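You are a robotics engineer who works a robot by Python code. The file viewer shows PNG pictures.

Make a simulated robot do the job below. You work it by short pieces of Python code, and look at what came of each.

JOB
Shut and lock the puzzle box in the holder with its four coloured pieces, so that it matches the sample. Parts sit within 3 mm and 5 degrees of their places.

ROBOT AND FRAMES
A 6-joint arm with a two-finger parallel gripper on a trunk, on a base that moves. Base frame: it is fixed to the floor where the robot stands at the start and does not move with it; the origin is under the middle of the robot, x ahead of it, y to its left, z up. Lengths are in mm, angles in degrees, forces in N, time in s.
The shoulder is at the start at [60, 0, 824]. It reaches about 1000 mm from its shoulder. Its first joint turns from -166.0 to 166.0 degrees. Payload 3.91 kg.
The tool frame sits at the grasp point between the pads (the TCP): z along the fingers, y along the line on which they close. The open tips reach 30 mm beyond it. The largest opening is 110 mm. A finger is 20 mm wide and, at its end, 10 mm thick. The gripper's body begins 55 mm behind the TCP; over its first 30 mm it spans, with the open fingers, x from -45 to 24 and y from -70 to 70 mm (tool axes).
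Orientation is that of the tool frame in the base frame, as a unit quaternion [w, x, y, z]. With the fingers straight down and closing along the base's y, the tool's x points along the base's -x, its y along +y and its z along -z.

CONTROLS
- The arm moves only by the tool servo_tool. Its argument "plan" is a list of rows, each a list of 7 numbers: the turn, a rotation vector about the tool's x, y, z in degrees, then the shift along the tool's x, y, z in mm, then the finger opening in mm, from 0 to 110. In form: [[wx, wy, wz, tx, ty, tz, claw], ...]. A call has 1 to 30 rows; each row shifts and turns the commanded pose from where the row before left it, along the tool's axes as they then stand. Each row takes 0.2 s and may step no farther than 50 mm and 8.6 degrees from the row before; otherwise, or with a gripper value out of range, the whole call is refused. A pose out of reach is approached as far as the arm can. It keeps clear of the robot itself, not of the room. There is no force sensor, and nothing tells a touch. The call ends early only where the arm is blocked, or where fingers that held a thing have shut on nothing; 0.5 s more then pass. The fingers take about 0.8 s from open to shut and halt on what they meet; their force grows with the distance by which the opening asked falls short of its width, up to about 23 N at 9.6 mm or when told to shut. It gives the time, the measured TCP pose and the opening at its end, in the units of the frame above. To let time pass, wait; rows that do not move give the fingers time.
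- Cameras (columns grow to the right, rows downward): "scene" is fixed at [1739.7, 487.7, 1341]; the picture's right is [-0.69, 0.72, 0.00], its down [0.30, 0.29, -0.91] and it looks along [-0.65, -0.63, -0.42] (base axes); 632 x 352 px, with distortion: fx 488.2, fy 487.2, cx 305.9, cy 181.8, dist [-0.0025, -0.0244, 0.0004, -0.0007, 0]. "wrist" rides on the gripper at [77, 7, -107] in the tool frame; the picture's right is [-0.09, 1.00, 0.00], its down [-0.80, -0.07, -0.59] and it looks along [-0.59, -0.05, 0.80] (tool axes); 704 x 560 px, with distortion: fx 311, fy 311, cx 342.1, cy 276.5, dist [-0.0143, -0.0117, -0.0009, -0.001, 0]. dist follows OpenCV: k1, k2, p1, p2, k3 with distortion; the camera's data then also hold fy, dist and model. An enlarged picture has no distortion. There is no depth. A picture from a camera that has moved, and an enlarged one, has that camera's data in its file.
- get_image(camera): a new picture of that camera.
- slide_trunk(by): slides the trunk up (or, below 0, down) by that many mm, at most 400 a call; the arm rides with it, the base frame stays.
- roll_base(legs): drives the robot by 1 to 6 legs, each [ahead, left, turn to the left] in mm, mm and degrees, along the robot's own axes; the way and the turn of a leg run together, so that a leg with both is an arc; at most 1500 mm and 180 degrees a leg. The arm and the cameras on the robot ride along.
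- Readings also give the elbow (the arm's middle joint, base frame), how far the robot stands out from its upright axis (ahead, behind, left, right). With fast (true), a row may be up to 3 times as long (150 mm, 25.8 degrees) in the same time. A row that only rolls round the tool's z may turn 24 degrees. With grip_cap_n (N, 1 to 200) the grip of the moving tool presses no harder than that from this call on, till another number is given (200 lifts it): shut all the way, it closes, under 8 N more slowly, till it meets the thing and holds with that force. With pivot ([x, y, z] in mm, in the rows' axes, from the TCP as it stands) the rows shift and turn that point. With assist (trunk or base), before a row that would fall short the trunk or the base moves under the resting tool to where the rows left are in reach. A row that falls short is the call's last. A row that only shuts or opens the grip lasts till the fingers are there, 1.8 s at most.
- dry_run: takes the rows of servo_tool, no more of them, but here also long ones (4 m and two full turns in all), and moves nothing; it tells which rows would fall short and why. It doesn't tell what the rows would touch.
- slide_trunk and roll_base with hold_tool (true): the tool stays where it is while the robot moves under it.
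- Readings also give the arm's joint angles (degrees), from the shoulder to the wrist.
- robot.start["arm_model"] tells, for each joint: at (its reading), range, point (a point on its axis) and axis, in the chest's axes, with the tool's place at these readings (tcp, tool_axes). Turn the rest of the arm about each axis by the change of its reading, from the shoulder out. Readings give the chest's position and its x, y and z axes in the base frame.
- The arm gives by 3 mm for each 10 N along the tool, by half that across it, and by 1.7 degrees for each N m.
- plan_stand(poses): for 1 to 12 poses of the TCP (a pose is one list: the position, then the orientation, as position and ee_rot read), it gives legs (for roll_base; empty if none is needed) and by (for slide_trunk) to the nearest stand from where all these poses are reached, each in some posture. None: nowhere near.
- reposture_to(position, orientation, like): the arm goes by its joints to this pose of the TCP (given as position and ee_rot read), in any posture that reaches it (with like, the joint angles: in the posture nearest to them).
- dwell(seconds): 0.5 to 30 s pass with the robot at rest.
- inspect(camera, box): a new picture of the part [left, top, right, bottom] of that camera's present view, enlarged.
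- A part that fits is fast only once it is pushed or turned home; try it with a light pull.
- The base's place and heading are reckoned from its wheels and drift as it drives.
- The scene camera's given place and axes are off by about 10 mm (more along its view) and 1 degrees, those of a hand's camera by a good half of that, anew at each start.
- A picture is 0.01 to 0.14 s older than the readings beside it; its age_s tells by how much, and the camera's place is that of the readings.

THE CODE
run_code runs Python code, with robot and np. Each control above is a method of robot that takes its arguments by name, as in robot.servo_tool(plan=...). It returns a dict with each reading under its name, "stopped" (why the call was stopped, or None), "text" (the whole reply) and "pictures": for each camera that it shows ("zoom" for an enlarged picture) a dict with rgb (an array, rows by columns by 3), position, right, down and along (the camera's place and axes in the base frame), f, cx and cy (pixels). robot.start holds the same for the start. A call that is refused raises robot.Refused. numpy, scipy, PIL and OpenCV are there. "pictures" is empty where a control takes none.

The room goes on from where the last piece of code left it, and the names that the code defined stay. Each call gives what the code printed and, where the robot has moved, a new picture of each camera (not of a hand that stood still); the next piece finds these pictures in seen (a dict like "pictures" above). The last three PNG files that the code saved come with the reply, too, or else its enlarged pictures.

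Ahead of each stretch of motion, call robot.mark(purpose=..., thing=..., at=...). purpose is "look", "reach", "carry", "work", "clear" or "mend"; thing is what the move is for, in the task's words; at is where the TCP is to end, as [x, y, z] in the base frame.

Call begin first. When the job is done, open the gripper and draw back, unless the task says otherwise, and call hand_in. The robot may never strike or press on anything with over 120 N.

Request:
begin()

```text
The code runs in /workdir/runs/start0.
clock: 0.0
position: [513.2, 157.5, 1098.4]
ee_rot: [0.0, 0.013, 1.0, 0.0]
finger_gap: 110.2
joint angles: [-27.0, 22.2, 0.0, 50.0, 0.0, 107.8, 28.6]
elbow: [166.3, 53.6, 1240.0]
trunk travel left (down, up): [-239.0, 301.0]
robot x, y, heading: [-5.6, 1.2, -0.0]
stands out: [561.0, 280.0, 280.0, 280.0]
chest position: [0.2, 0.4, 824.8]
chest axes: [[1.0, 0.0, -0.0008], [0.0, 1.0, -0.0006], [0.0008, 0.0006, 1.0]]
at 0 s; pictures: scene, wrist
```

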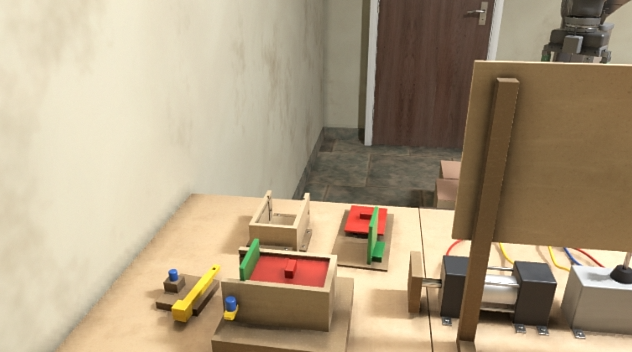

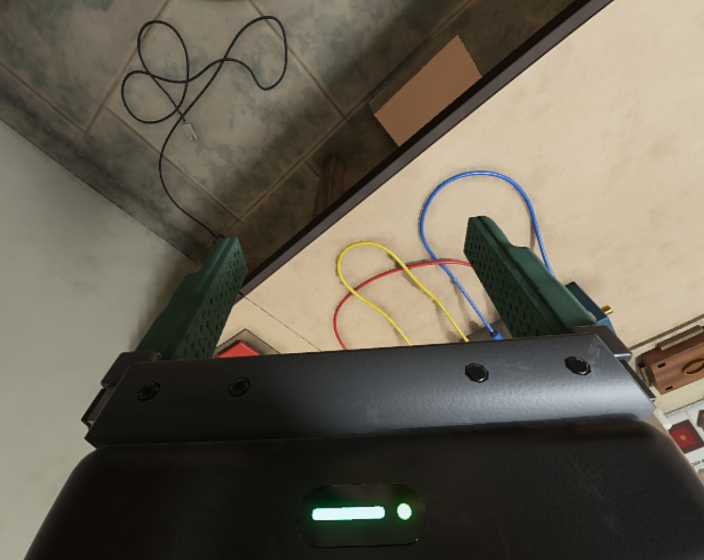

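```python
print(robot.start.keys())
print(robot.start['arm_model'])
for k,v in robot.start['pictures'].items():
    print(k,{a:b for a,b in v.items() if a!='rgb'})
r=robot.inspect(camera='scene',box=[140,170,420,352])
print(r['text'])
r=robot.inspect(camera='scene',box=[230,180,330,260])
r=robot.inspect(camera='scene',box=[200,230,360,352])
```

```text
dict_keys(['stopped', 'text', 'clock', 'position', 'ee_rot', 'finger_gap', 'joint angles', 'elbow', 'trunk travel left (down, up)', 'robot x, y, heading', 'stands out', 'chest position', 'chest axes', 'pictures', 'arm_model'])
{'at': [-27.01, 22.17, 0.0, 49.98, 0.0, 107.84, 28.62], 'range': [[-164.0, 164.0], [-84.0, 118.0], [0.0, 0.0], [2.0, 152.0], [-164.0, 164.0], [-115.0, 115.0], [-172.0, 172.0]], 'point': [[59.5, -0.4, -179.8], [59.4, -0.5, 0.2], [102.6, 21.6, 119.7], [162.3, 52.0, 417.4], [273.7, 108.7, 405.2], [510.8, 156.6, 480.4], [510.8, 156.6, 410.4]], 'axis': [[0.0008, 0.0006, -1.0], [-0.4542, 0.8909, 0.0001], [0.0, 0.0, 0.0], [-0.4542, 0.8909, 0.0001], [0.8478, 0.4322, 0.3074], [-0.4542, 0.8909, 0.0001], [0.0009, 0.0005, -1.0]], 'slides': [False, False, False, False, False, False, False], 'tcp': [511.0, 156.7, 275.4], 'tool_axes': [[-0.9996, 0.028, -0.0009], [0.028, 0.9996, 0.0006], [0.0009, 0.0005, -1.0]]}
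scene {'position': array([1739.7,  487.7, 1341. ]), 'right': array([-0.6934,  0.7205,  0.    ]), 'down': array([ 0.3044,  0.293 , -0.9064]), 'along': array([-0.6531, -0.6285, -0.4225]), 'f': 488.2, 'cx': 305.9, 'cy': 181.8, 'fy': 487.2, 'dist': array([-0.0025, -0.0244,  0.0004, -0.0007,  0.    ]), 'model': 'radial', 'age_s': 0.044}
wrist {'position': array([ 436.9,  166.7, 1205.8]), 'right': array([ 0.1167,  0.9932, -0.0016]), 'down': array([ 0.7998, -0.0931,  0.593 ]), 'along': array([ 0.5888, -0.0704, -0.8052]), 'f': 311.0, 'cx': 342.1, 'cy': 276.5, 'fy': 311.0, 'dist': array([-0.0143, -0.0117, -0.0009, -0.001 ,  0.    ]), 'model': 'radial', 'age_s': 0.022}
1.92 times; it has an f, cx and cy of its own
at 0 s; pictures: 002_zoom.png, 003_zoom.png, 004_zoom.png
```

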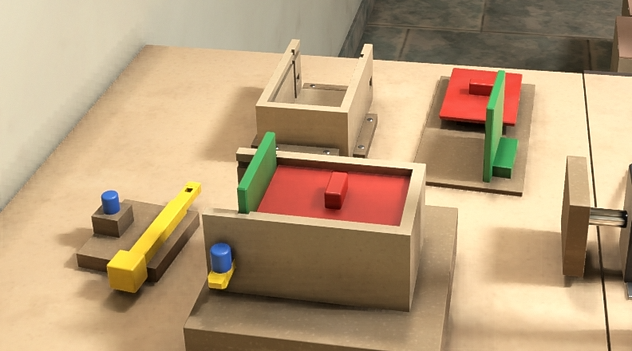

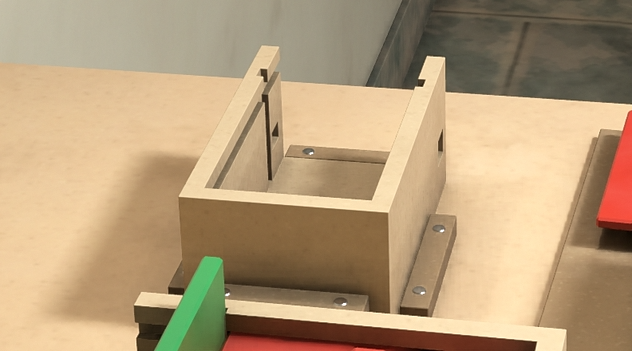

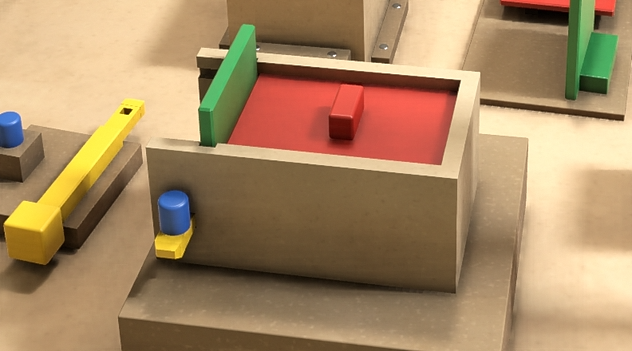

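```python
Z={}
for n,b in dict(yb=[145,255,235,325],rg=[320,195,410,275],sm=[205,235,295,325]).items():
    r=robot.inspect(camera='scene',box=b)
    Z[n]=r['pictures']['zoom']
    print(n,{a:b for a,b in Z[n].items() if a!='rgb'},Z[n]['rgb'].shape)
```

```text
yb {'position': array([1739.7,  487.7, 1341. ]), 'right': array([-0.6934,  0.7205,  0.    ]), 'down': array([ 0.3044,  0.293 , -0.9064]), 'along': array([-0.6531, -0.6285, -0.4225]), 'f': 2440.9, 'cx': 895.5, 'cy': -366.8, 'age_s': 0.044} (351, 632, 3)
rg {'position': array([1739.7,  487.7, 1341. ]), 'right': array([-0.6934,  0.7205,  0.    ]), 'down': array([ 0.3044,  0.293 , -0.9064]), 'along': array([-0.6531, -0.6285, -0.4225]), 'f': 2136.8, 'cx': 57.0, 'cy': -57.8, 'age_s': 0.044} (351, 632, 3)
sm {'position': array([1739.7,  487.7, 1341. ]), 'right': array([-0.6934,  0.7205,  0.    ]), 'down': array([ 0.3044,  0.293 , -0.9064]), 'along': array([-0.6531, -0.6285, -0.4225]), 'f': 1900.1, 'cx': 533.3, 'cy': -207.3, 'age_s': 0.044} (351, 632, 3)
at 0 s; pictures: 005_zoom.png, 006_zoom.png, 007_zoom.png
```

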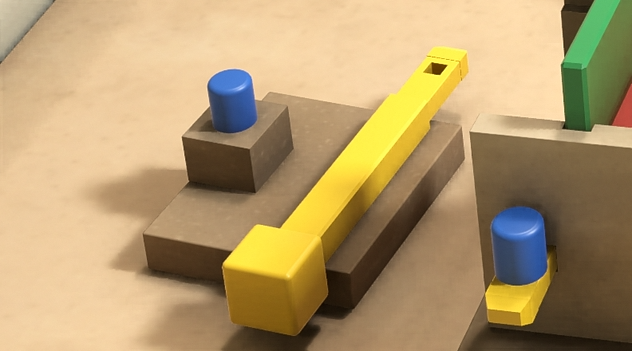

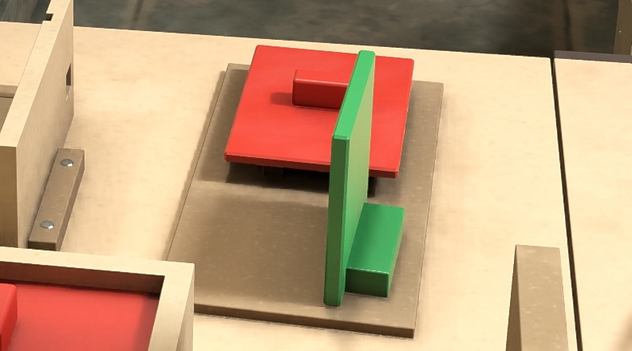

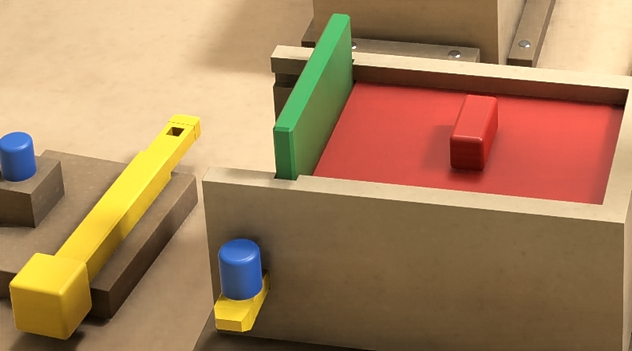

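```python
import cv2
from PIL import Image
from scipy.spatial.transform import Rotation as Rot
np.set_printoptions(precision=2,suppress=True,linewidth=160)
def ray(p,u,v):
    fx=p['f'];fy=p.get('fy',fx)
    if 'dist' in p and p['dist'] is not None:
        K=np.array([[fx,0,p['cx']],[0,fy,p['cy']],[0,0,1.]])
        x,y=cv2.undistortPoints(np.array([[[u,v]]],float),K,np.array(p['dist'],float))[0,0]
    else:
        x=(u-p['cx'])/fx;y=(v-p['cy'])/fy
    d=x*np.array(p['right'])+y*np.array(p['down'])+np.array(p['along'])
    return np.array(p['position'],float),d/np.linalg.norm(d)
def onz(p,u,v,z):
    o,d=ray(p,u,v);return o+d*(z-o[2])/d[2]
def proj(p,X):
    X=np.atleast_2d(np.array(X,float))-np.array(p['position'])
    c=np.stack([X@p['right'],X@p['down'],X@p['along']],1)
    x=c[:,0]/c[:,2];y=c[:,1]/c[:,2]
    if 'dist' in p:
        k1,k2,p1,p2,k3=p['dist'];r2=x*x+y*y;s=1+k1*r2+k2*r2*r2+k3*r2**3
        x,y=x*s+2*p1*x*y+p2*(r2+2*x*x),y*s+p1*(r2+2*y*y)+2*p2*x*y
    return np.stack([p['f']*x+p['cx'],p.get('fy',p['f'])*y+p['cy']],1)
def tri(obs):
    A=np.zeros((3,3));b=np.zeros(3);rs=[]
    for p,u,v in obs:
        o,d=ray(p,u,v);M=np.eye(3)-np.outer(d,d);A+=M;b+=M@o;rs.append((o,M))
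    X=np.linalg.solve(A,b)
    return X,[round(float(np.linalg.norm(M@(X-o))),2) for o,M in rs]
S0=robot.start['pictures']['scene'];W0=robot.start['pictures']['wrist']
print(tri([(S0,420,208.5),(W0,243,294)]))
print(tri([(Z['rg'],443,83),(W0,246,329)]))
print(tri([(Z['rg'],414,59),(W0,240,341)]))
r=robot.inspect(camera='wrist',box=[180,260,340,380]);Z['w0']=r['pictures']['zoom']
r=robot.inspect(camera='wrist',box=[560,270,704,500]);Z['w1']=r['pictures']['zoom']
r=robot.inspect(camera='scene',box=[380,0,632,352])
```

```text
(array([772.53, -52.19, 770.24]), [2.45, 2.45])
(array([854.4 , -71.83, 778.16]), [0.3, 0.3])
(array([868.38, -83.19, 794.85]), [1.08, 1.08])
at 0 s; pictures: 008_zoom.png, 009_zoom.png, 010_zoom.png
```

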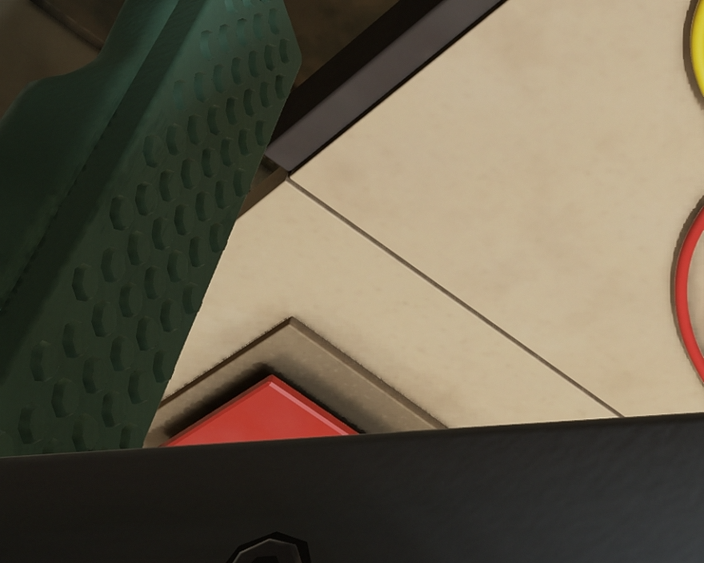

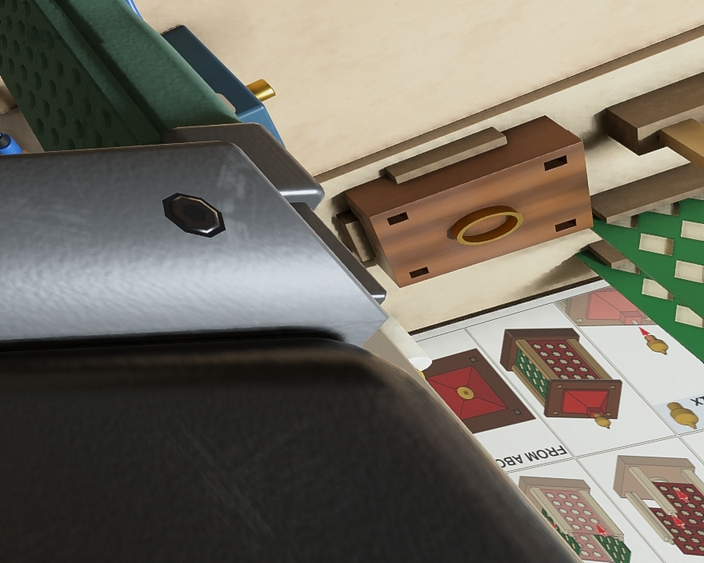

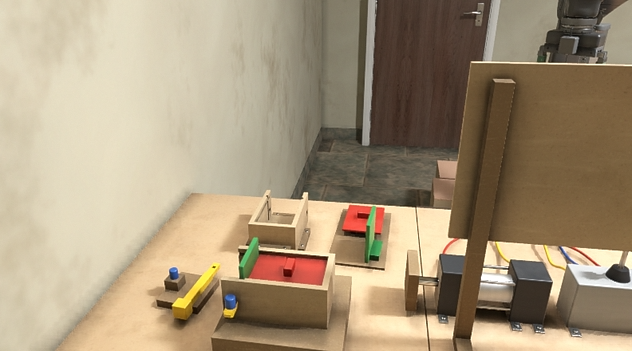

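```python
zt=770
for n,(u,v) in dict(tableL=(192,194),seam0=(420,208.5),seam1=(432,351),tableL2=(60,351),boxBL=(251,251),boxBR=(297,253),trayFR=(392,214),trayBR=(387,270),trayBL=(337,264),ybase=(157,305),ybase2=(191,313),ybase3=(220,287),sampleb=(354,290),post=(465,349),cyl=(410,310)).items():
    print(n,onz(S0,u,v,zt))
for u,v in [(243,294),(612,0),(400,170)]:
    print(onz(W0,u,v,zt))
for u,v in [(0,122),(200,262),(457,36),(370,105),(397,146),(481,76),(335,155),(160,20),(270,17),(125,100),(218,235)]:
    print('floor',(u,v),onz(W0,u,v,0))
for u,v in [(325,128),(297,195),(366,146),(440,150)]:
    print('floorS',(u,v),onz(S0,u,v,0))
print(tri([(S0,440,160),(W0,457,36)]),tri([(S0,436,178),(W0,370,105)]),tri([(S0,440,160),(W0,370,105)]))
def topview(p,z,x0,x1,y0,y1,s,ang=0,org=(0,0)):
    xs=np.arange(x1,x0,-s);ys=np.arange(y1,y0,-s)
    X,Y=np.meshgrid(xs,ys,indexing='ij')
    c,sn=np.cos(np.radians(ang)),np.sin(np.radians(ang))
    P=np.stack([org[0]+c*X.ravel()-sn*Y.ravel(),org[1]+sn*X.ravel()+c*Y.ravel(),np.full(X.size,z)],1)
    uv=proj(p,P).astype(np.float32)
    return cv2.remap(p['rgb'],uv[:,0].reshape(X.shape),uv[:,1].reshape(X.shape),cv2.INTER_CUBIC)
Image.fromarray(topview(S0,zt,600,1500,-600,300,1)).save('top.png')
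```

```text
tableL [1119.21 -524.58  770.  ]
seam0 [773.98 -49.15 770.  ]
seam1 [1177.18  224.39  770.  ]
tableL2 [1587.48 -201.    770.  ]
boxBL [1188.67 -204.17  770.  ]
boxBR [1126.47 -128.43  770.  ]
trayFR [845.67 -82.82 770.  ]
trayBR [1045.46   44.15  770.  ]
trayBL [1098.73  -41.35  770.  ]
ybase [1420.24 -190.56  770.  ]
ybase2 [1390.23 -128.32  770.  ]
ybase3 [1309.79 -151.47  770.  ]
sampleb [1141.21   37.    770.  ]
post [1136.9   260.27  770.  ]
cyl [1117.02  144.34  770.  ]
[774.09 -55.02 770.  ]
[418.06 465.52 770.  ]
[582.12 230.2  770.  ]
floor (0, 122) [  476.82 -1101.61     0.  ]
floor (200, 262) [1158.77 -588.05    0.  ]
floor (457, 36) [440.83 523.93   0.  ]
floor (370, 105) [603.22 242.22   0.  ]
floor (397, 146) [748.92 332.26   0.  ]
floor (481, 76) [557.69 612.04   0.  ]
floor (335, 155) [754.59 100.97   0.  ]
floor (160, 20) [ 291.16 -375.99    0.  ]
floor (270, 17) [329.64 -40.6    0.  ]
floor (125, 100) [ 483.71 -592.47    0.  ]
floor (218, 235) [1030.93 -453.91    0.  ]
floorS (325, 128) [-1229.69 -2143.93     0.  ]
floorS (297, 195) [ -156.7  -1413.15    -0.  ]
floorS (366, 146) [-1127.45 -1627.43     0.  ]
floorS (440, 150) [-1448.5  -1171.81     0.  ]
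(array([541.83,  82.44, 901.05]), [197.09, 197.09]) (array([566.02,  52.7 , 795.42]), [157.4, 157.4]) (array([557.79,  51.19, 845.05]), [155.34, 155.34])
at 0 s; pictures: top.png
```

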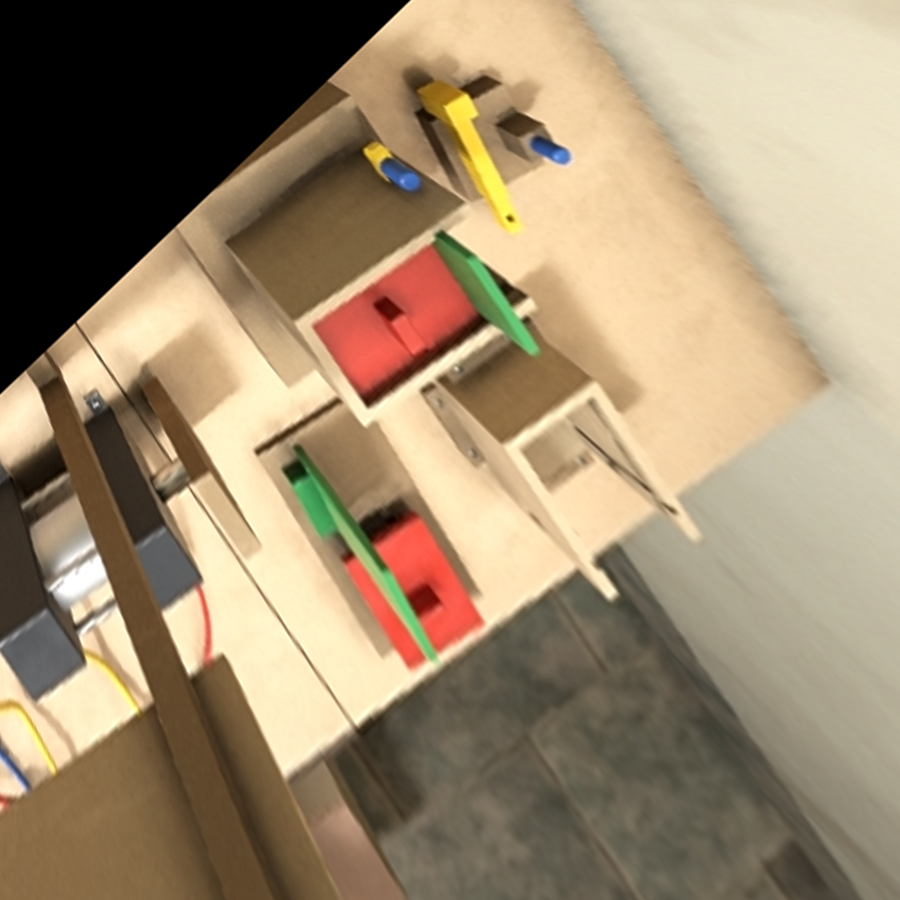

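```python
TA=35.0
def toT(P):
    P=np.array(P,float);c,s=np.cos(np.radians(TA)),np.sin(np.radians(TA))
    return np.array([c*P[0]+s*P[1],-s*P[0]+c*P[1],P[2]])
def fromT(P):
    P=np.array(P,float);c,s=np.cos(np.radians(TA)),np.sin(np.radians(TA))
    return np.array([c*P[0]-s*P[1],s*P[0]+c*P[1],P[2]])
r=robot.inspect(camera='wrist',box=[80,0,340,240])
r=robot.inspect(camera='scene',box=[290,110,480,220])
for z in (0,200,400):
    print(z,toT(onz(S0,436,207,z)),toT(onz(S0,436,178,z)),toT(onz(S0,440,160,z)))
Image.fromarray(topview(W0,0,-400,1000,-1300,300,2,ang=TA)).save('floor.png')
```

```text
0 [-909.73 -236.55    0.  ] [-1329.78  -202.08     0.  ] [-1654.78  -147.26     0.  ]
200 [-519.79 -290.51  200.  ] [-877.2  -261.18  200.  ] [-1153.73  -214.54   200.  ]
400 [-129.85 -344.47  400.  ] [-424.61 -320.28  400.  ] [-652.67 -281.82  400.  ]
at 0 s; pictures: floor.png
```

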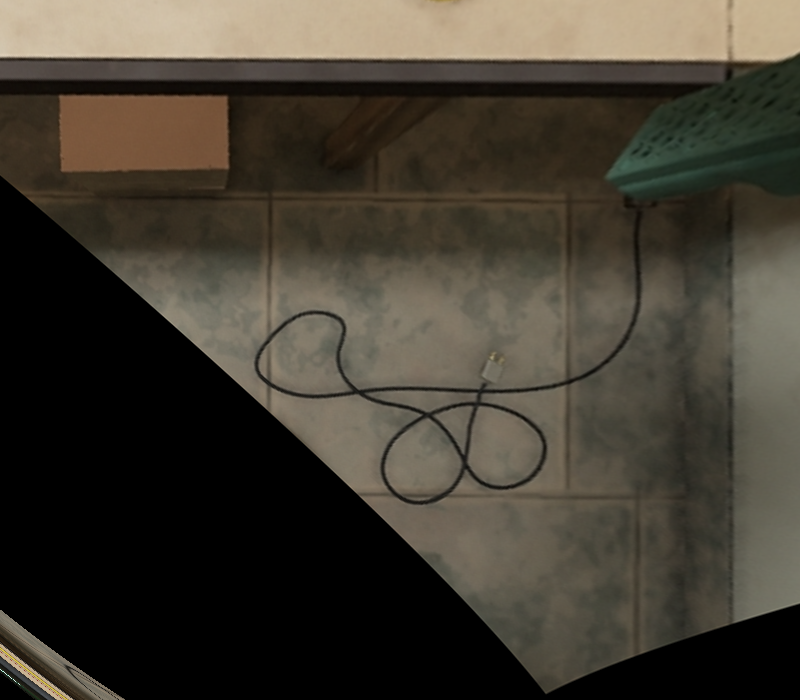

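```python
print('blue',toT(onz(Z['yb'],231,78,836)))
print('yhead',toT(onz(Z['yb'],275,248,812)),'ytip',toT(onz(Z['yb'],450,50,802)))
print('red knob',toT(onz(Z['rg'],325,78,812)))
print('green',toT(onz(Z['rg'],333,305,778)),toT(onz(Z['rg'],343,138,880)),toT(onz(Z['rg'],367,53,880)))
r=robot.inspect(camera='scene',box=[230,180,330,260]);Z['box']=r['pictures']['zoom']
for uv in [(180,197),(389,212),(445,57),(262,46)]: print('box',toT(onz(Z['box'],*uv,850)))
AM=robot.start['arm_model']
def fk(q):
    T=np.eye(4)
    for i in range(7):
        ax=np.array(AM['axis'][i]);
        if np.linalg.norm(ax)<.5: continue
        ax=ax/np.linalg.norm(ax);p=np.array(AM['point'][i])
        R=Rot.from_rotvec(ax*np.radians(q[i]-AM['at'][i])).as_matrix()
        M=np.eye(4);M[:3,:3]=R;M[:3,3]=p-R@p;T=T@M
    E=np.eye(4);E[:3,:3]=np.array(AM['tool_axes']).T;E[:3,3]=AM['tcp']
    return T@E
def Rdown(yaw):
    return Rot.from_euler('z',yaw,degrees=True).as_matrix()@np.diag([-1.,1,-1])
def quat(R):
    x,y,z,w=Rot.from_matrix(R).as_quat();return [w,x,y,z]
def qmat(q): return Rot.from_quat([q[1],q[2],q[3],q[0]]).as_matrix()
from scipy.optimize import least_squares
def ik(P,R,q0=None):
    q0=np.array(AM['at']) if q0 is None else np.array(q0)
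    def f(q):
        T=fk(q);return np.r_[T[:3,3]-P,200*Rot.from_matrix(R.T@T[:3,:3]).as_rotvec(),q[2]]
    s=least_squares(f,q0);return s.x,round(float(np.linalg.norm(s.fun)),1)
for base,h in [((260,-720),825),((260,-720),925),((250,-700),975)]:
  print(base,h)
  for n,P,yaw in [('red',(720,-600,830),0),('lid0',(650,-800,875),0),('lid1',(810,-800,875),0),('gr',(830,-570,890),0),('gr up',(740,-800,1000),90),('y',(1040,-880,820),0),('y2',(720,-600,840),90),('blue',(1020,-945,850),0),('blue90',(1020,-945,920),90),('blue2',(720,-870,860),90),('blue2',(720,-870,860),-90)]:
    print(n,*ik(np.array(P)-[base[0],base[1],h],Rdown(yaw)))
```

```text
blue [1036.87 -939.73  836.  ]
yhead [1094.36 -903.08  812.  ] ytip [ 961.62 -887.21  802.  ]
red knob [ 725.98 -611.76  812.  ]
green [ 879.84 -599.84  778.  ] [ 904.24 -600.19  880.  ] [ 824.75 -591.99  880.  ]
box [ 883.8  -842.17  850.  ]
box [ 882.29 -745.48  850.  ]
box [ 722.27 -743.88  850.  ]
box [ 724.25 -840.51  850.  ]
(260, -720) 825
red [-25.68  22.08  -0.    94.88  -0.01  63.09  25.69] 0.0
lid0 [  2.48   8.89   0.   102.51  -0.03  68.64  -2.46] 0.0
lid1 [ 1.68 28.43  0.   77.6  -0.03 74.01 -1.66] 0.0
gr [-23.44  32.09  -0.    69.53  -0.01  78.43  23.45] 0.0
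gr up [  1.95  15.04  -0.    74.75  -0.03  90.25 -91.94] 0.0
y [ 7.42 65.99  0.   19.45 -0.03 94.59 -7.42] 0.0
y2 [-25.67  21.3    0.    94.04  -0.01  64.7  -64.32] 0.0
blue [ 12.69  65.23  -0.    16.25  -0.04  98.55 -12.69] 0.0
blue90 [  12.69   68.84   -0.     -2.31   -0.04  113.5  -102.7 ] 0.0
blue2 [  11.71   20.95   -0.     90.8    -0.04   68.28 -101.69] 0.0
blue2 [11.69 20.94  0.   90.81 -0.04 68.28 78.33] 0.0
(260, -720) 925
red [-25.68  31.84   0.   101.19  -0.01  47.02  25.69] 0.0
lid0 [  2.49  18.55   0.   111.26  -0.04  50.22  -2.46] 0.0
lid1 [ 1.68 35.3  -0.   85.1  -0.03 59.63 -1.66] 0.0
gr [-23.44  37.99   0.    77.55  -0.01  64.52  23.45] 0.0
gr up [  1.96  18.59   0.    86.83  -0.03  74.61 -91.94] 0.0
y [ 7.43 69.5   0.   28.24 -0.03 82.29 -7.42] 0.0
y2 [-25.67  30.72   0.   100.71  -0.01  48.62 -64.32] 0.0
blue [ 12.69  67.6    0.    27.32  -0.04  85.11 -12.69] 0.0
blue90 [  12.69   65.47    0.     20.51   -0.04   94.05 -102.69] 0.0
blue2 [  11.71   29.49    0.     98.11   -0.04   52.42 -101.68] 0.0
blue2 [11.7  29.48 -0.   98.13 -0.04 52.42 78.34] 0.0
(250, -700) 975
red [-22.6   38.23  -0.   102.16  -0.01  39.66  22.62] 0.0
lid0 [  5.72  26.53  -0.   111.87  -0.05  41.63  -5.68] 0.0
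lid1 [ 3.92 41.08 -0.   85.01 -0.04 53.95 -3.89] 0.0
gr [-21.03  42.4   -0.    79.33  -0.01  58.32  21.04] 0.0
gr up [  4.54  23.36   0.    89.33  -0.03  67.34 -94.52] 0.0
y [ 8.85 75.16 -0.   24.4  -0.04 80.47 -8.84] 0.0
y2 [-22.59  36.99  -0.   101.88  -0.01  41.17 -67.4 ] 0.0
blue [ 14.02  73.22  -0.    23.63  -0.04  83.18 -14.01] 0.0
blue90 [  14.02   70.28   -0.     18.56   -0.04   91.19 -104.02] 0.0
blue2 [  14.01   36.46    0.     97.52   -0.05   46.05 -103.97] 0.0
blue2 [14.   36.45 -0.   97.54 -0.05 46.04 76.04] 0.0
at 0 s; pictures: 013_zoom.png
```

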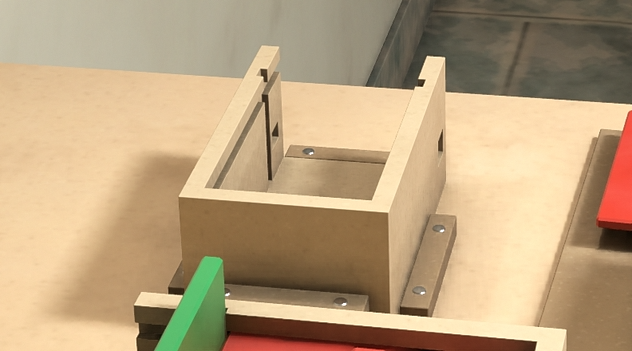

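```python
goal=fromT([282,-722,0])[:2]
d=goal-np.array([-5.6,1.2]);th=np.radians(TA)
V=np.array([[np.sin(th),-(1-np.cos(th))],[1-np.cos(th),np.sin(th)]])/th
v=np.linalg.solve(V,d);print(goal,v)
robot.mark(purpose='reach',thing='red lid (drive up to the puzzle box)',at=list(fromT([282+519,-722+156,1098])))
r=robot.roll_base(legs=[[float(v[0]),float(v[1]),TA]])
print(r['text']);last=r
```

```text
[ 645.12 -429.68] [ 498.76 -616.15]
clock: 7.1
position: [756.0, 44.9, 1099.5]
ee_rot: [0.0, -0.155, 0.988, -0.002]
finger_gap: 110.2
joint angles: [-27.0, 22.2, 0.0, 50.0, 0.0, 107.9, 28.6]
elbow: [463.8, -168.6, 1239.8]
trunk travel left (down, up): [-239.0, 301.0]
robot x, y, heading: [322.0, -274.5, 19.3]
stands out: [561.0, 280.0, 280.0, 280.0]
chest position: [323.8, -274.0, 824.5]
chest axes: [[0.9431, 0.3325, -0.0008], [-0.3325, 0.9431, -0.0006], [0.0006, 0.0008, 1.0]]
stopped in leg 1: the robot was blocked (the scanner: something stands in the base's way); the commanded pose is now the measured one
at 7 s; pictures: scene, wrist
```

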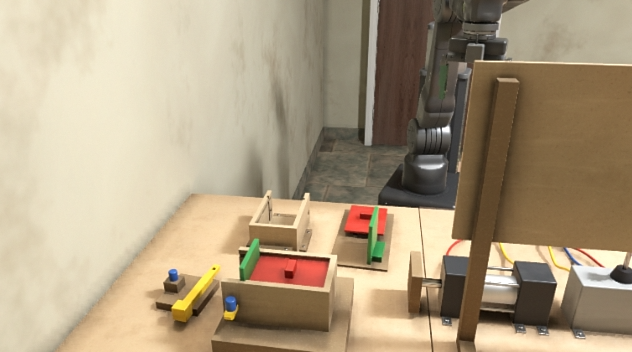

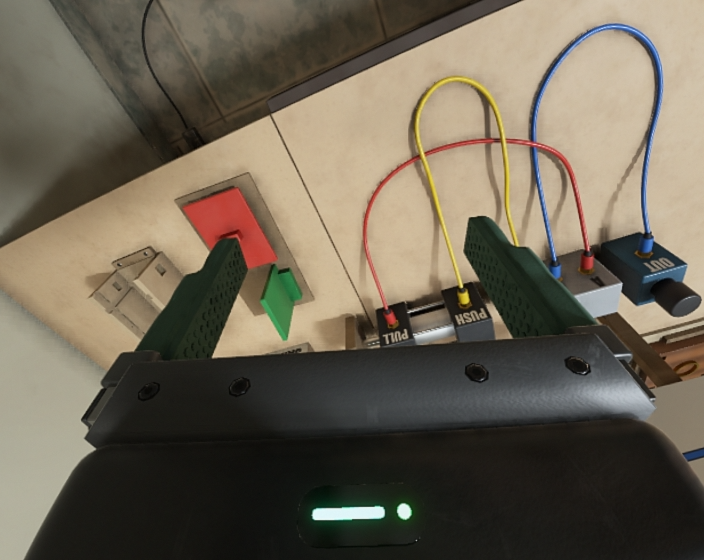

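```python
S1=seen['scene'];W1=seen['wrist']
print(toT([322,-274.5,0]))
def gam(im,g=0.6): return (255*(im/255.)**g).astype(np.uint8)
Image.fromarray(gam(W0['rgb'][:300,:500])).resize((1500,900),Image.BICUBIC).save('a.png')
r=robot.inspect(camera='scene',box=[290,110,480,220]);Image.fromarray(gam(r['pictures']['zoom']['rgb'])).resize((1264,702),Image.BICUBIC).save('b.png')
r=robot.inspect(camera='wrist',box=[0,0,400,200]);Image.fromarray(gam(r['pictures']['zoom']['rgb'])).save('c.png')
```

```text
[ 106.32 -409.55    0.  ]
at 7 s; pictures: a.png, b.png, c.png
```

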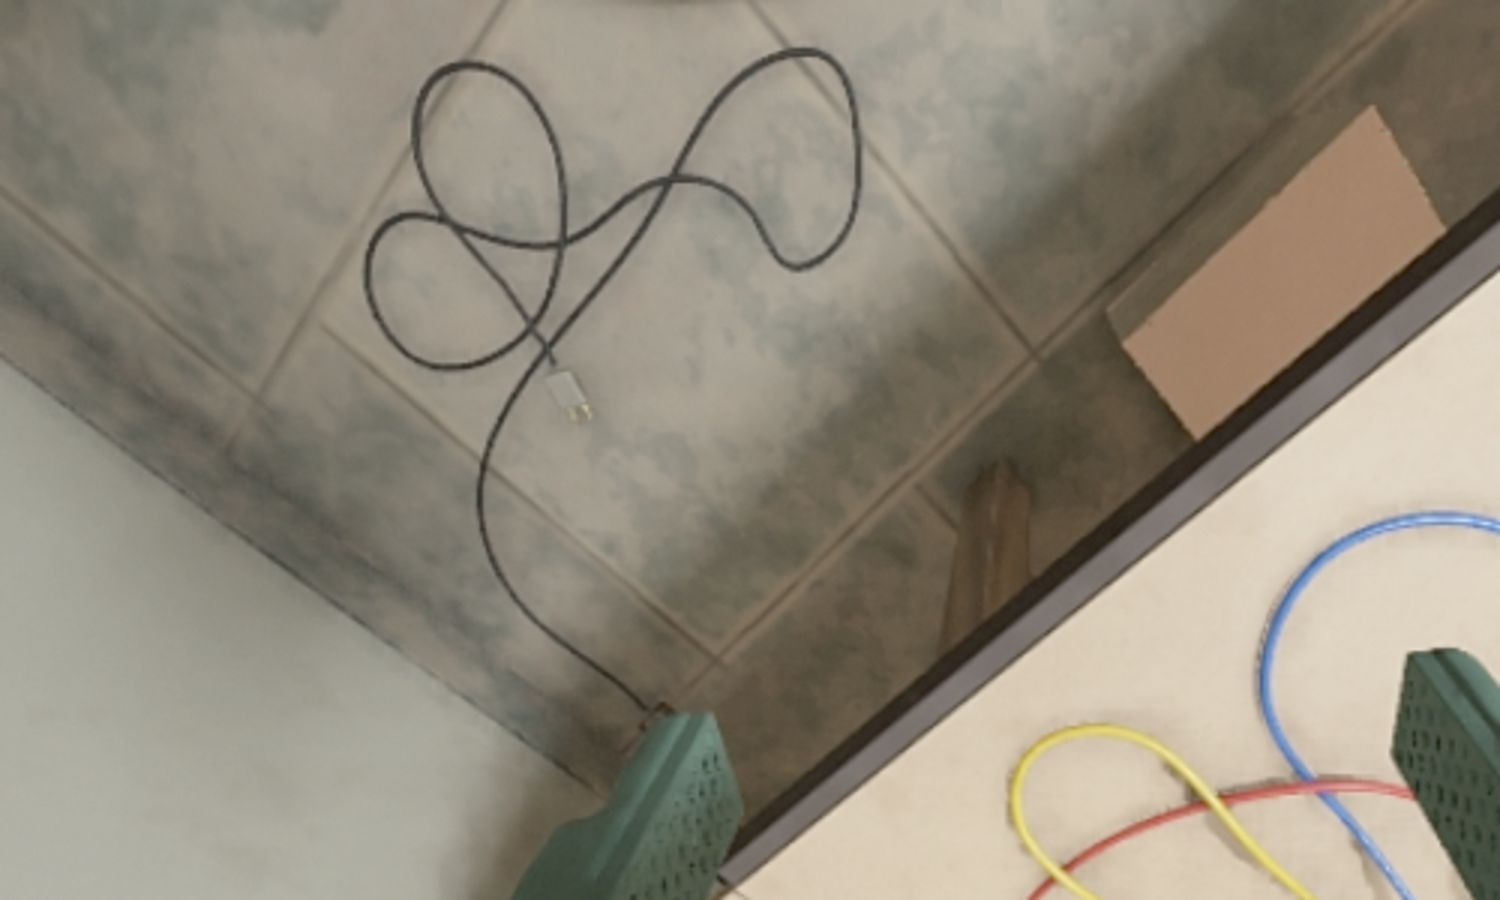

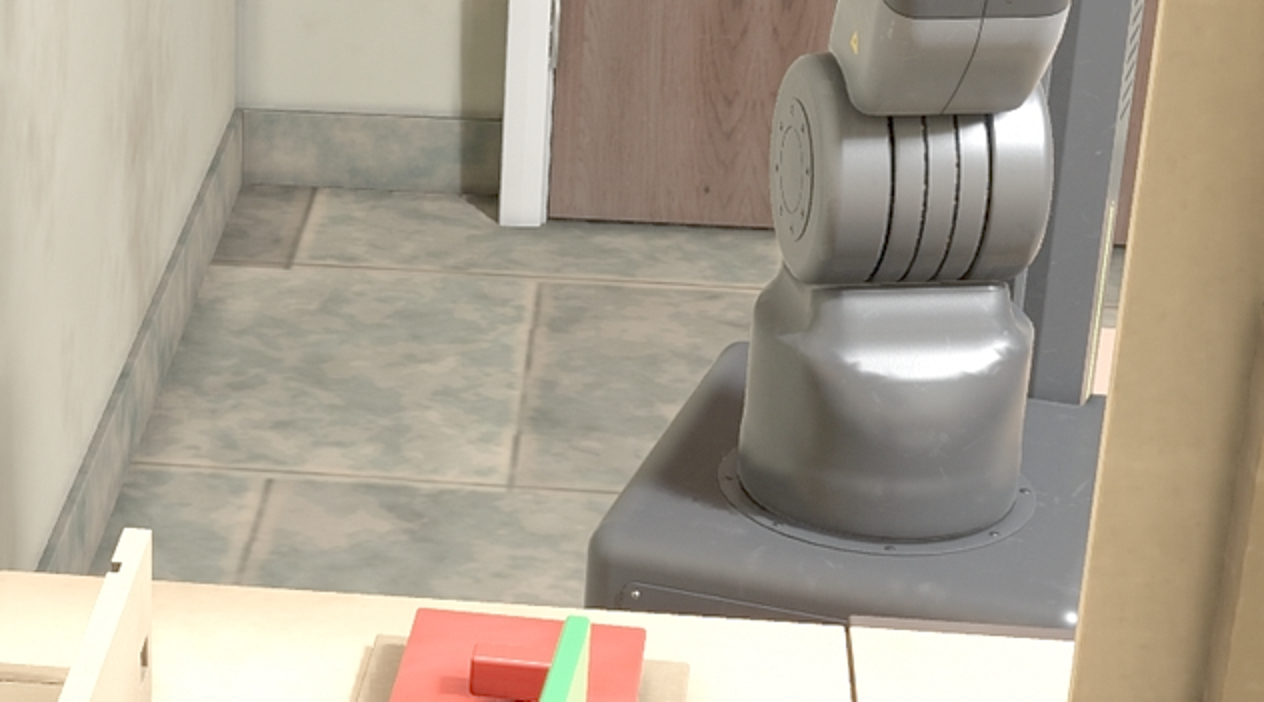

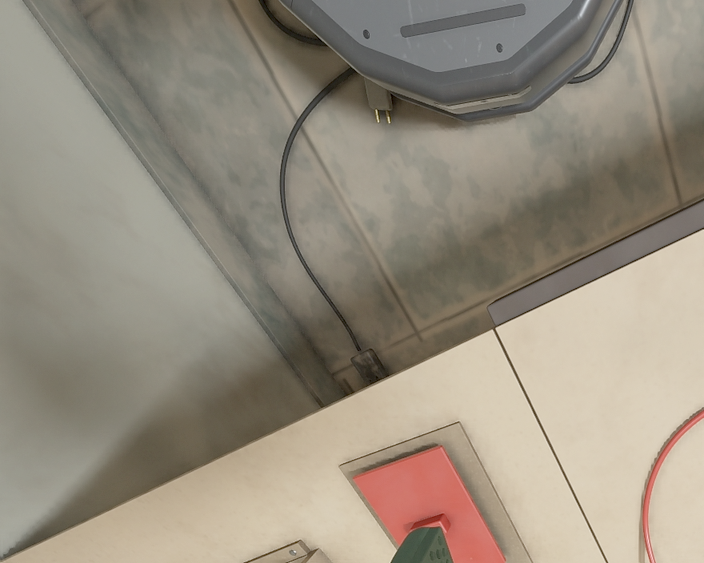

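```python
for uv in [(548/3,376/3),(572/3,369/3),(586/3,400/3),(562/3,408/3),(591/3,416/3),(573/3,421/3)]:
    P=toT(onz(W0,uv[0]-.33,uv[1]-.33,20));print('plug',P,np.linalg.norm(P[:2]-[106.3,-409.5]))
for uv in [(972/3,480/3),(995/3,462/3),(1022/3,475/3)]:
    print('leg',toT(onz(W0,*uv,0)))
print('carton',toT(onz(W0,1105/3,315/3,0)))
print('trim',[toT(onz(W1,*uv,770)) for uv in [(270,113),(266,100),(500,0),(521,0),(0,247),(150,170)]])
print('trim0',[toT(onz(W0,*uv,770)) for uv in [(612,0),(595,0),(575,0)]])
sh=np.array([322+60*.943,-274.5+60*.33])
for z in (560,580,600,620,640):
    print(z,onz(S0,422,186,z)[:2]-sh)
Rb=Rot.from_euler('z',19.3,degrees=True).as_matrix()
for z in (590,610):
  for uv in [(378,194),(400,163),(455,207)]:
    print(z,Rb.T@(onz(S0,*uv,z)-[322,-274.5,0]))
poses=[list(fromT(P))+quat(Rdown(TA+y)) for P,y in [((1094,-903,825),0),((1037,-940,850),0),((650,-793,875),0),((726,-612,830),0)]]
print(robot.plan_stand(poses=poses)['text'])
```

```text
plug [ 239.49 -676.12   20.  ] 298.03926361931167
plug [ 254.33 -648.58   20.  ] 281.19916618272674
plug [ 284.47 -665.7    20.  ] 312.06535713717096
plug [ 270.15 -694.79   20.  ] 328.9916038883657
plug [ 298.62 -676.76   20.  ] 329.26538229354423
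plug [ 287.22 -697.8    20.  ] 340.3641724446343
leg [ 661.89 -393.52    0.  ]
leg [ 665.09 -356.97    0.  ]
leg [ 699.19 -342.37    0.  ]
carton [ 629.27 -151.87    0.  ]
trim [array([ 599.13, -477.73,  770.  ]), array([ 584.54, -475.01,  770.  ]), array([ 593.96, -194.23,  770.  ]), array([ 601.9 , -172.64,  770.  ]), array([  595.45, -1001.94,   770.  ]), array([ 597.11, -669.6 ,  770.  ])]
trim0 [array([609.47, 141.54, 770.  ]), array([597.49, 125.67, 770.  ]), array([583.45, 107.55, 770.  ])]
560 [-119.03  -82.55]
580 [-81.12 -61.43]
600 [-43.22 -40.3 ]
620 [ -5.32 -19.18]
640 [32.59  1.95]
590 [ 112.2  -151.69  590.  ]
590 [-191.64 -153.82  590.  ]
590 [ 99.54 106.4  590.  ]
610 [ 151.56 -140.97  610.  ]
610 [-144.19 -143.04  610.  ]
610 [139.23 110.25 610.  ]
legs: None
by: None
at 7 s; pictures: scene, wrist
```

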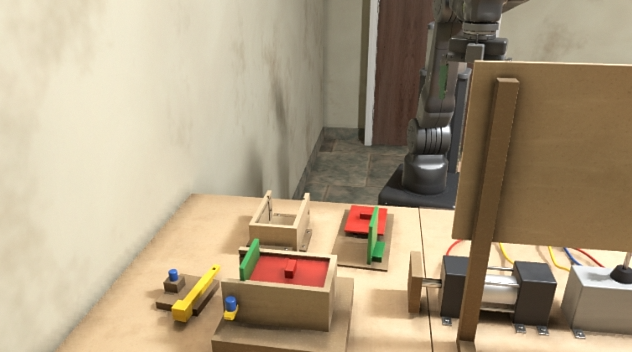

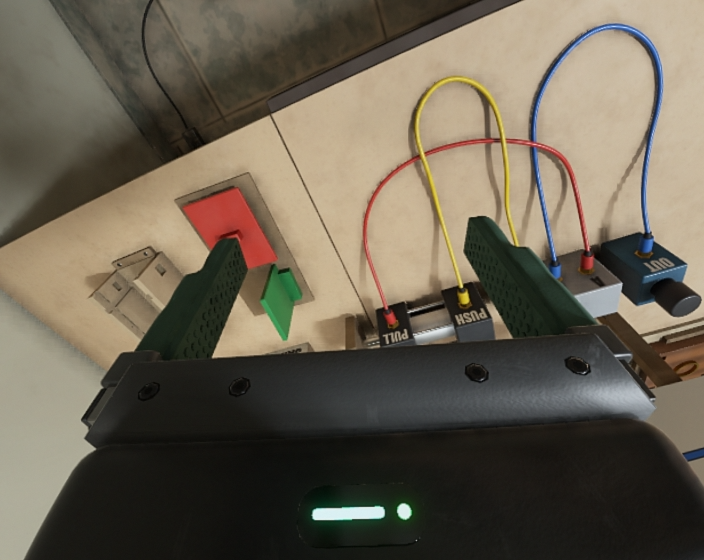

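```python
def ona(p,u,v,a):
    o,d=ray(p,u,v);o=toT(o);d=toT(d);return o+d*(a-o[0])/d[0]
for a in (1000,1060,1090):
    print(a,ona(S0,506,80,a),ona(S0,453,238,a),ona(S0,474,61,a))
def RT(yaw,tilt=0):
    return Rdown(yaw)@Rot.from_euler('y',tilt,degrees=True).as_matrix()
def chk(base,hd,h,L):
    Rb=Rot.from_euler('z',hd,degrees=True).as_matrix()
    for n,P,R in L:
        print(n,R[:,2],*ik(Rb.T@(np.array(P)-[base[0],base[1],h]),Rb.T@R,[20,40,0,50,0,80,-60]))
L=[('red',(726,-612,830),RT(0)),('lid0',(650,-793,875),RT(0)),('lid1',(810,-793,875),RT(0)),('gr',(850,-600,890),RT(0)),('gr up',(745,-793,1000),RT(90)),
('y',(1084,-903,820),RT(175,30)),('yup',(1040,-903,920),RT(175,30)),('y2',(735,-600,830),RT(-90,30)),('y3',(735,-735,830),RT(-90,0)),
('blue',(1030,-935,845),RT(-40,-25)),('blue2',(735,-855,860),RT(90))]
chk((350,-366),-15.7,975,L)
```

```text
1000 [1000.   -428.57 1184.36] [1000.   -468.02  925.43] [1000.   -474.84 1208.92]
1060 [1060.   -443.03 1197.7 ] [1060.   -479.11  960.81] [1060.   -485.35 1220.16]
1090 [1090.   -450.25 1204.37] [1090.   -484.66  978.5 ] [1090.   -490.61 1225.78]
red [ 0.  0. -1.] [ 10.51  35.9    0.   107.24  -0.06  36.89 -26.15] 0.0
lid0 [ 0.  0. -1.] [ 35.84  37.85   0.    91.16  -0.06  50.99 -51.49] 0.0
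lid1 [ 0.  0. -1.] [ 23.34  47.62   0.    72.15  -0.05  60.25 -39.  ] 0.0
gr [ 0.  0. -1.] [  2.87  38.02   0.    87.53  -0.04  54.48 -18.55] 0.0
gr up [ 0.  0. -1.] [  27.79   34.01    0.     73.28   -0.04   72.72 -133.47] 0.0
y [ 0.5  -0.04 -0.87] [  21.35   80.      0.     15.14   17.79   60.05 -217.58] 0.0
yup [ 0.5  -0.04 -0.87] [  23.42   67.62    0.     25.16   18.32   62.93 -218.99] 0.0
y2 [-0.    0.5  -0.87] [21.26 43.66  0.   92.3  25.98 65.57 37.64] 0.0
y3 [ 0.  0. -1.] [23.59 42.99  0.   91.77 -0.06 45.27 50.76] 0.0
blue [ 0.32 -0.27 -0.91] [21.05 73.6   0.   27.1  -1.74 54.37  3.94] 0.0
blue2 [ 0.  0. -1.] [  33.04   48.86   -0.     72.67   -0.05   58.48 -138.7 ] 0.0
at 7 s; pictures: none, as the robot has not moved
```

```python
Rb=Rot.from_euler('z',19.3-TA,degrees=True).as_matrix()[:2,:2]
p0=np.array([106.3,-409.5]);p1=np.array([200,-335.]);p2=np.array([350,-366.])
l1=Rb.T@(p1-p0);l2=Rb.T@(p2-p1)
robot.mark(purpose='reach',thing='red lid (drive round the plug up to the puzzle box)',at=list(fromT([892,-356,1098])))
r=robot.roll_base(legs=[[float(l1[0]),float(l1[1]),0],[float(l2[0]),float(l2[1]),0]])
print(r['text']);last=r
print(toT(r['robot x, y, heading']))
```

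```text
clock: 9.6
position: [925.7, 219.9, 1099.1]
ee_rot: [-0.001, -0.157, 0.988, -0.001]
finger_gap: 110.2
joint angles: [-27.0, 22.2, 0.0, 50.0, 0.0, 107.9, 28.6]
elbow: [631.3, 3.5, 1241.6]
trunk travel left (down, up): [-239.0, 301.0]
robot x, y, heading: [495.5, -101.8, 19.5]
stands out: [561.0, 280.0, 280.0, 280.0]
chest position: [495.8, -102.0, 823.4]
chest axes: [[0.9419, 0.336, -0.0009], [-0.336, 0.9419, -0.0006], [0.0007, 0.0009, 1.0]]
[ 347.5 -367.6   19.5]
at 10 s; pictures: scene, wrist
```

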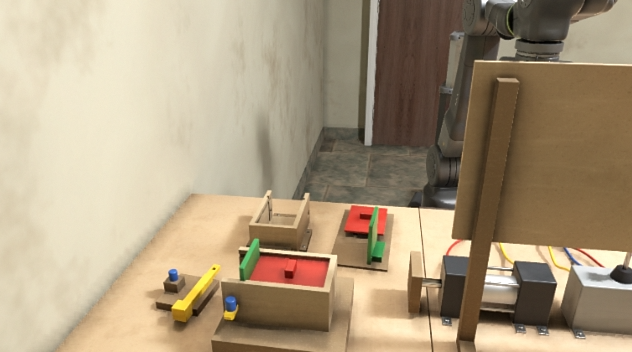

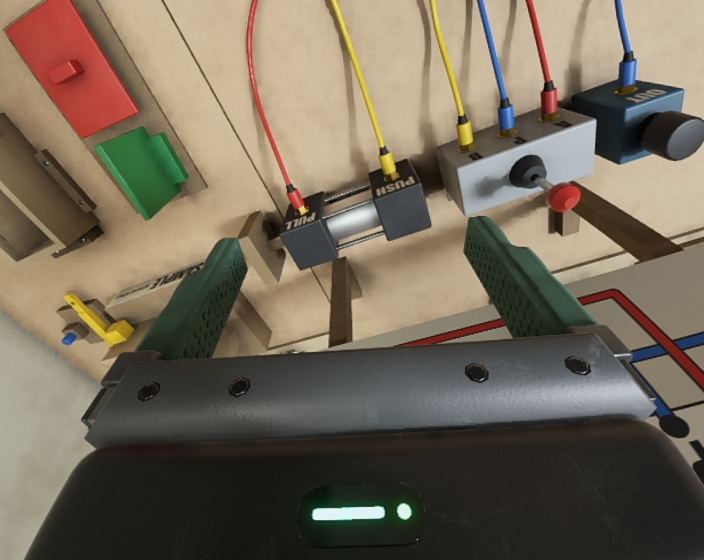

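```python
import time, pickle
RTB=Rot.from_euler('z',-TA,degrees=True).as_matrix()
V={}
def snap(name,box=(0,0,704,420),k=4,cam='wrist'):
    """stitch enlarged tiles (all inside the camera's view) to one undistorted picture, camera given in bench axes"""
    Wd,Ht,f0,cx0,cy0=(704,560,311.,342.1,276.5) if cam=='wrist' else (632,352,488.2,305.9,181.8)
    tw,th=Wd/k,Ht/k
    l,t,rr,bb=box
    nx=max(1,int(np.ceil((rr-l-tw)/(tw*.88)))+1);ny=max(1,int(np.ceil((bb-t-th)/(th*.88)))+1)
    xs=np.linspace(l,rr-tw,nx) if nx>1 else [(l+rr-tw)/2];ys=np.linspace(t,bb-th,ny) if ny>1 else [(t+bb-th)/2]
    F=f0*k;CX=cx0*k;CY=cy0*k
    acc=np.zeros((Ht*k,Wd*k,3),np.float32);ww=np.zeros((Ht*k,Wd*k),np.float32)
    for y in ys:
        for x in xs:
            x=min(max(x,0),Wd-tw);y=min(max(y,0),Ht-th)
            z=robot.inspect(camera=cam,box=[int(x),int(y),int(x)+int(tw),int(y)+int(th)])['pictures']['zoom']
            s=F/z['f'];M=np.array([[s,0,CX-s*z['cx']],[0,s,CY-s*z['cy']]])
            h,w=z['rgb'].shape[:2]
            wt=np.outer(np.minimum(np.arange(h),np.arange(h)[::-1]).clip(0,30),np.minimum(np.arange(w),np.arange(w)[::-1]).clip(0,30)).astype(np.float32)
            wt=cv2.warpAffine(wt,M,(Wd*k,Ht*k))
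            acc+=cv2.warpAffine(z['rgb'],M,(Wd*k,Ht*k),flags=cv2.INTER_CUBIC,borderMode=cv2.BORDER_REPLICATE).astype(np.float32)*wt[...,None];ww+=wt
    p=dict(rgb=(acc/np.maximum(ww,1e-6)[...,None]).clip(0,255).astype(np.uint8),f=F,cx=CX,cy=CY,k=k,cam=cam)
    for a in ('position','right','down','along'): p[a]=RTB@np.array(z[a])
    p['tcp']=RTB@np.array(last['position']);p['R']=RTB@qmat(last['ee_rot']);p['q']=last['joint angles']
    V[name]=p;return p
def show(name,box,fn,s=None,g=0.7,pts=None,segs=None,grid=None):
    im=V[name]['rgb'];l,t,rr,bb=[int(x) for x in box]
    if s is None: s=min(1400/(rr-l),1100/(bb-t))
    o=cv2.resize(gam(im[t:bb,l:rr],g),None,fx=s,fy=s,interpolation=cv2.INTER_CUBIC if s>1 else cv2.INTER_AREA).copy()
    tf=lambda u:(int(round(((u[0]-l+.5)*s-.5)*16)),int(round(((u[1]-t+.5)*s-.5)*16)))
    if segs is not None:
        for a,b in segs: cv2.line(o,tf(a),tf(b),(0,255,255),1,cv2.LINE_AA,4)
    if pts is not None:
        for u in pts: cv2.circle(o,tf(u),48,(255,0,255),1,cv2.LINE_AA,4)
    Image.fromarray(o).save(fn);print(fn,name,'origin',l,t,'scale',s)
t0=time.time()
snap('A',(0,0,330,380));print(time.time()-t0)
snap('S',(140,180,420,352),k=6,cam='scene');print(time.time()-t0)
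show('A',(0,0,1100,1100),'a.png',1)
show('A',(200,950,1200,1500),'b.png',1.5)
print({a:b for a,b in V['A'].items() if a!='rgb'})
```

```text
6.522441864013672
17.723915338516235
a.png A origin 0 0 scale 1
b.png A origin 200 950 scale 1.5
{'f': 1244.0, 'cx': 1368.4, 'cy': 1106.0, 'k': 4, 'cam': 'wrist', 'position': array([ 812.75, -321.03, 1205.8 ]), 'right': array([ 0.37,  0.93, -0.  ]), 'down': array([ 0.75, -0.3 ,  0.59]), 'along': array([ 0.55, -0.22, -0.8 ]), 'tcp': array([ 884.42, -350.83, 1099.1 ]), 'R': array([[-0.96,  0.29, -0.  ],
       [ 0.29,  0.96, -0.  ],
       [ 0.  , -0.  , -1.  ]]), 'q': [-27.0, 22.2, 0.0, 50.0, 0.0, 107.9, 28.6]}
at 10 s; pictures: a.png, b.png
```

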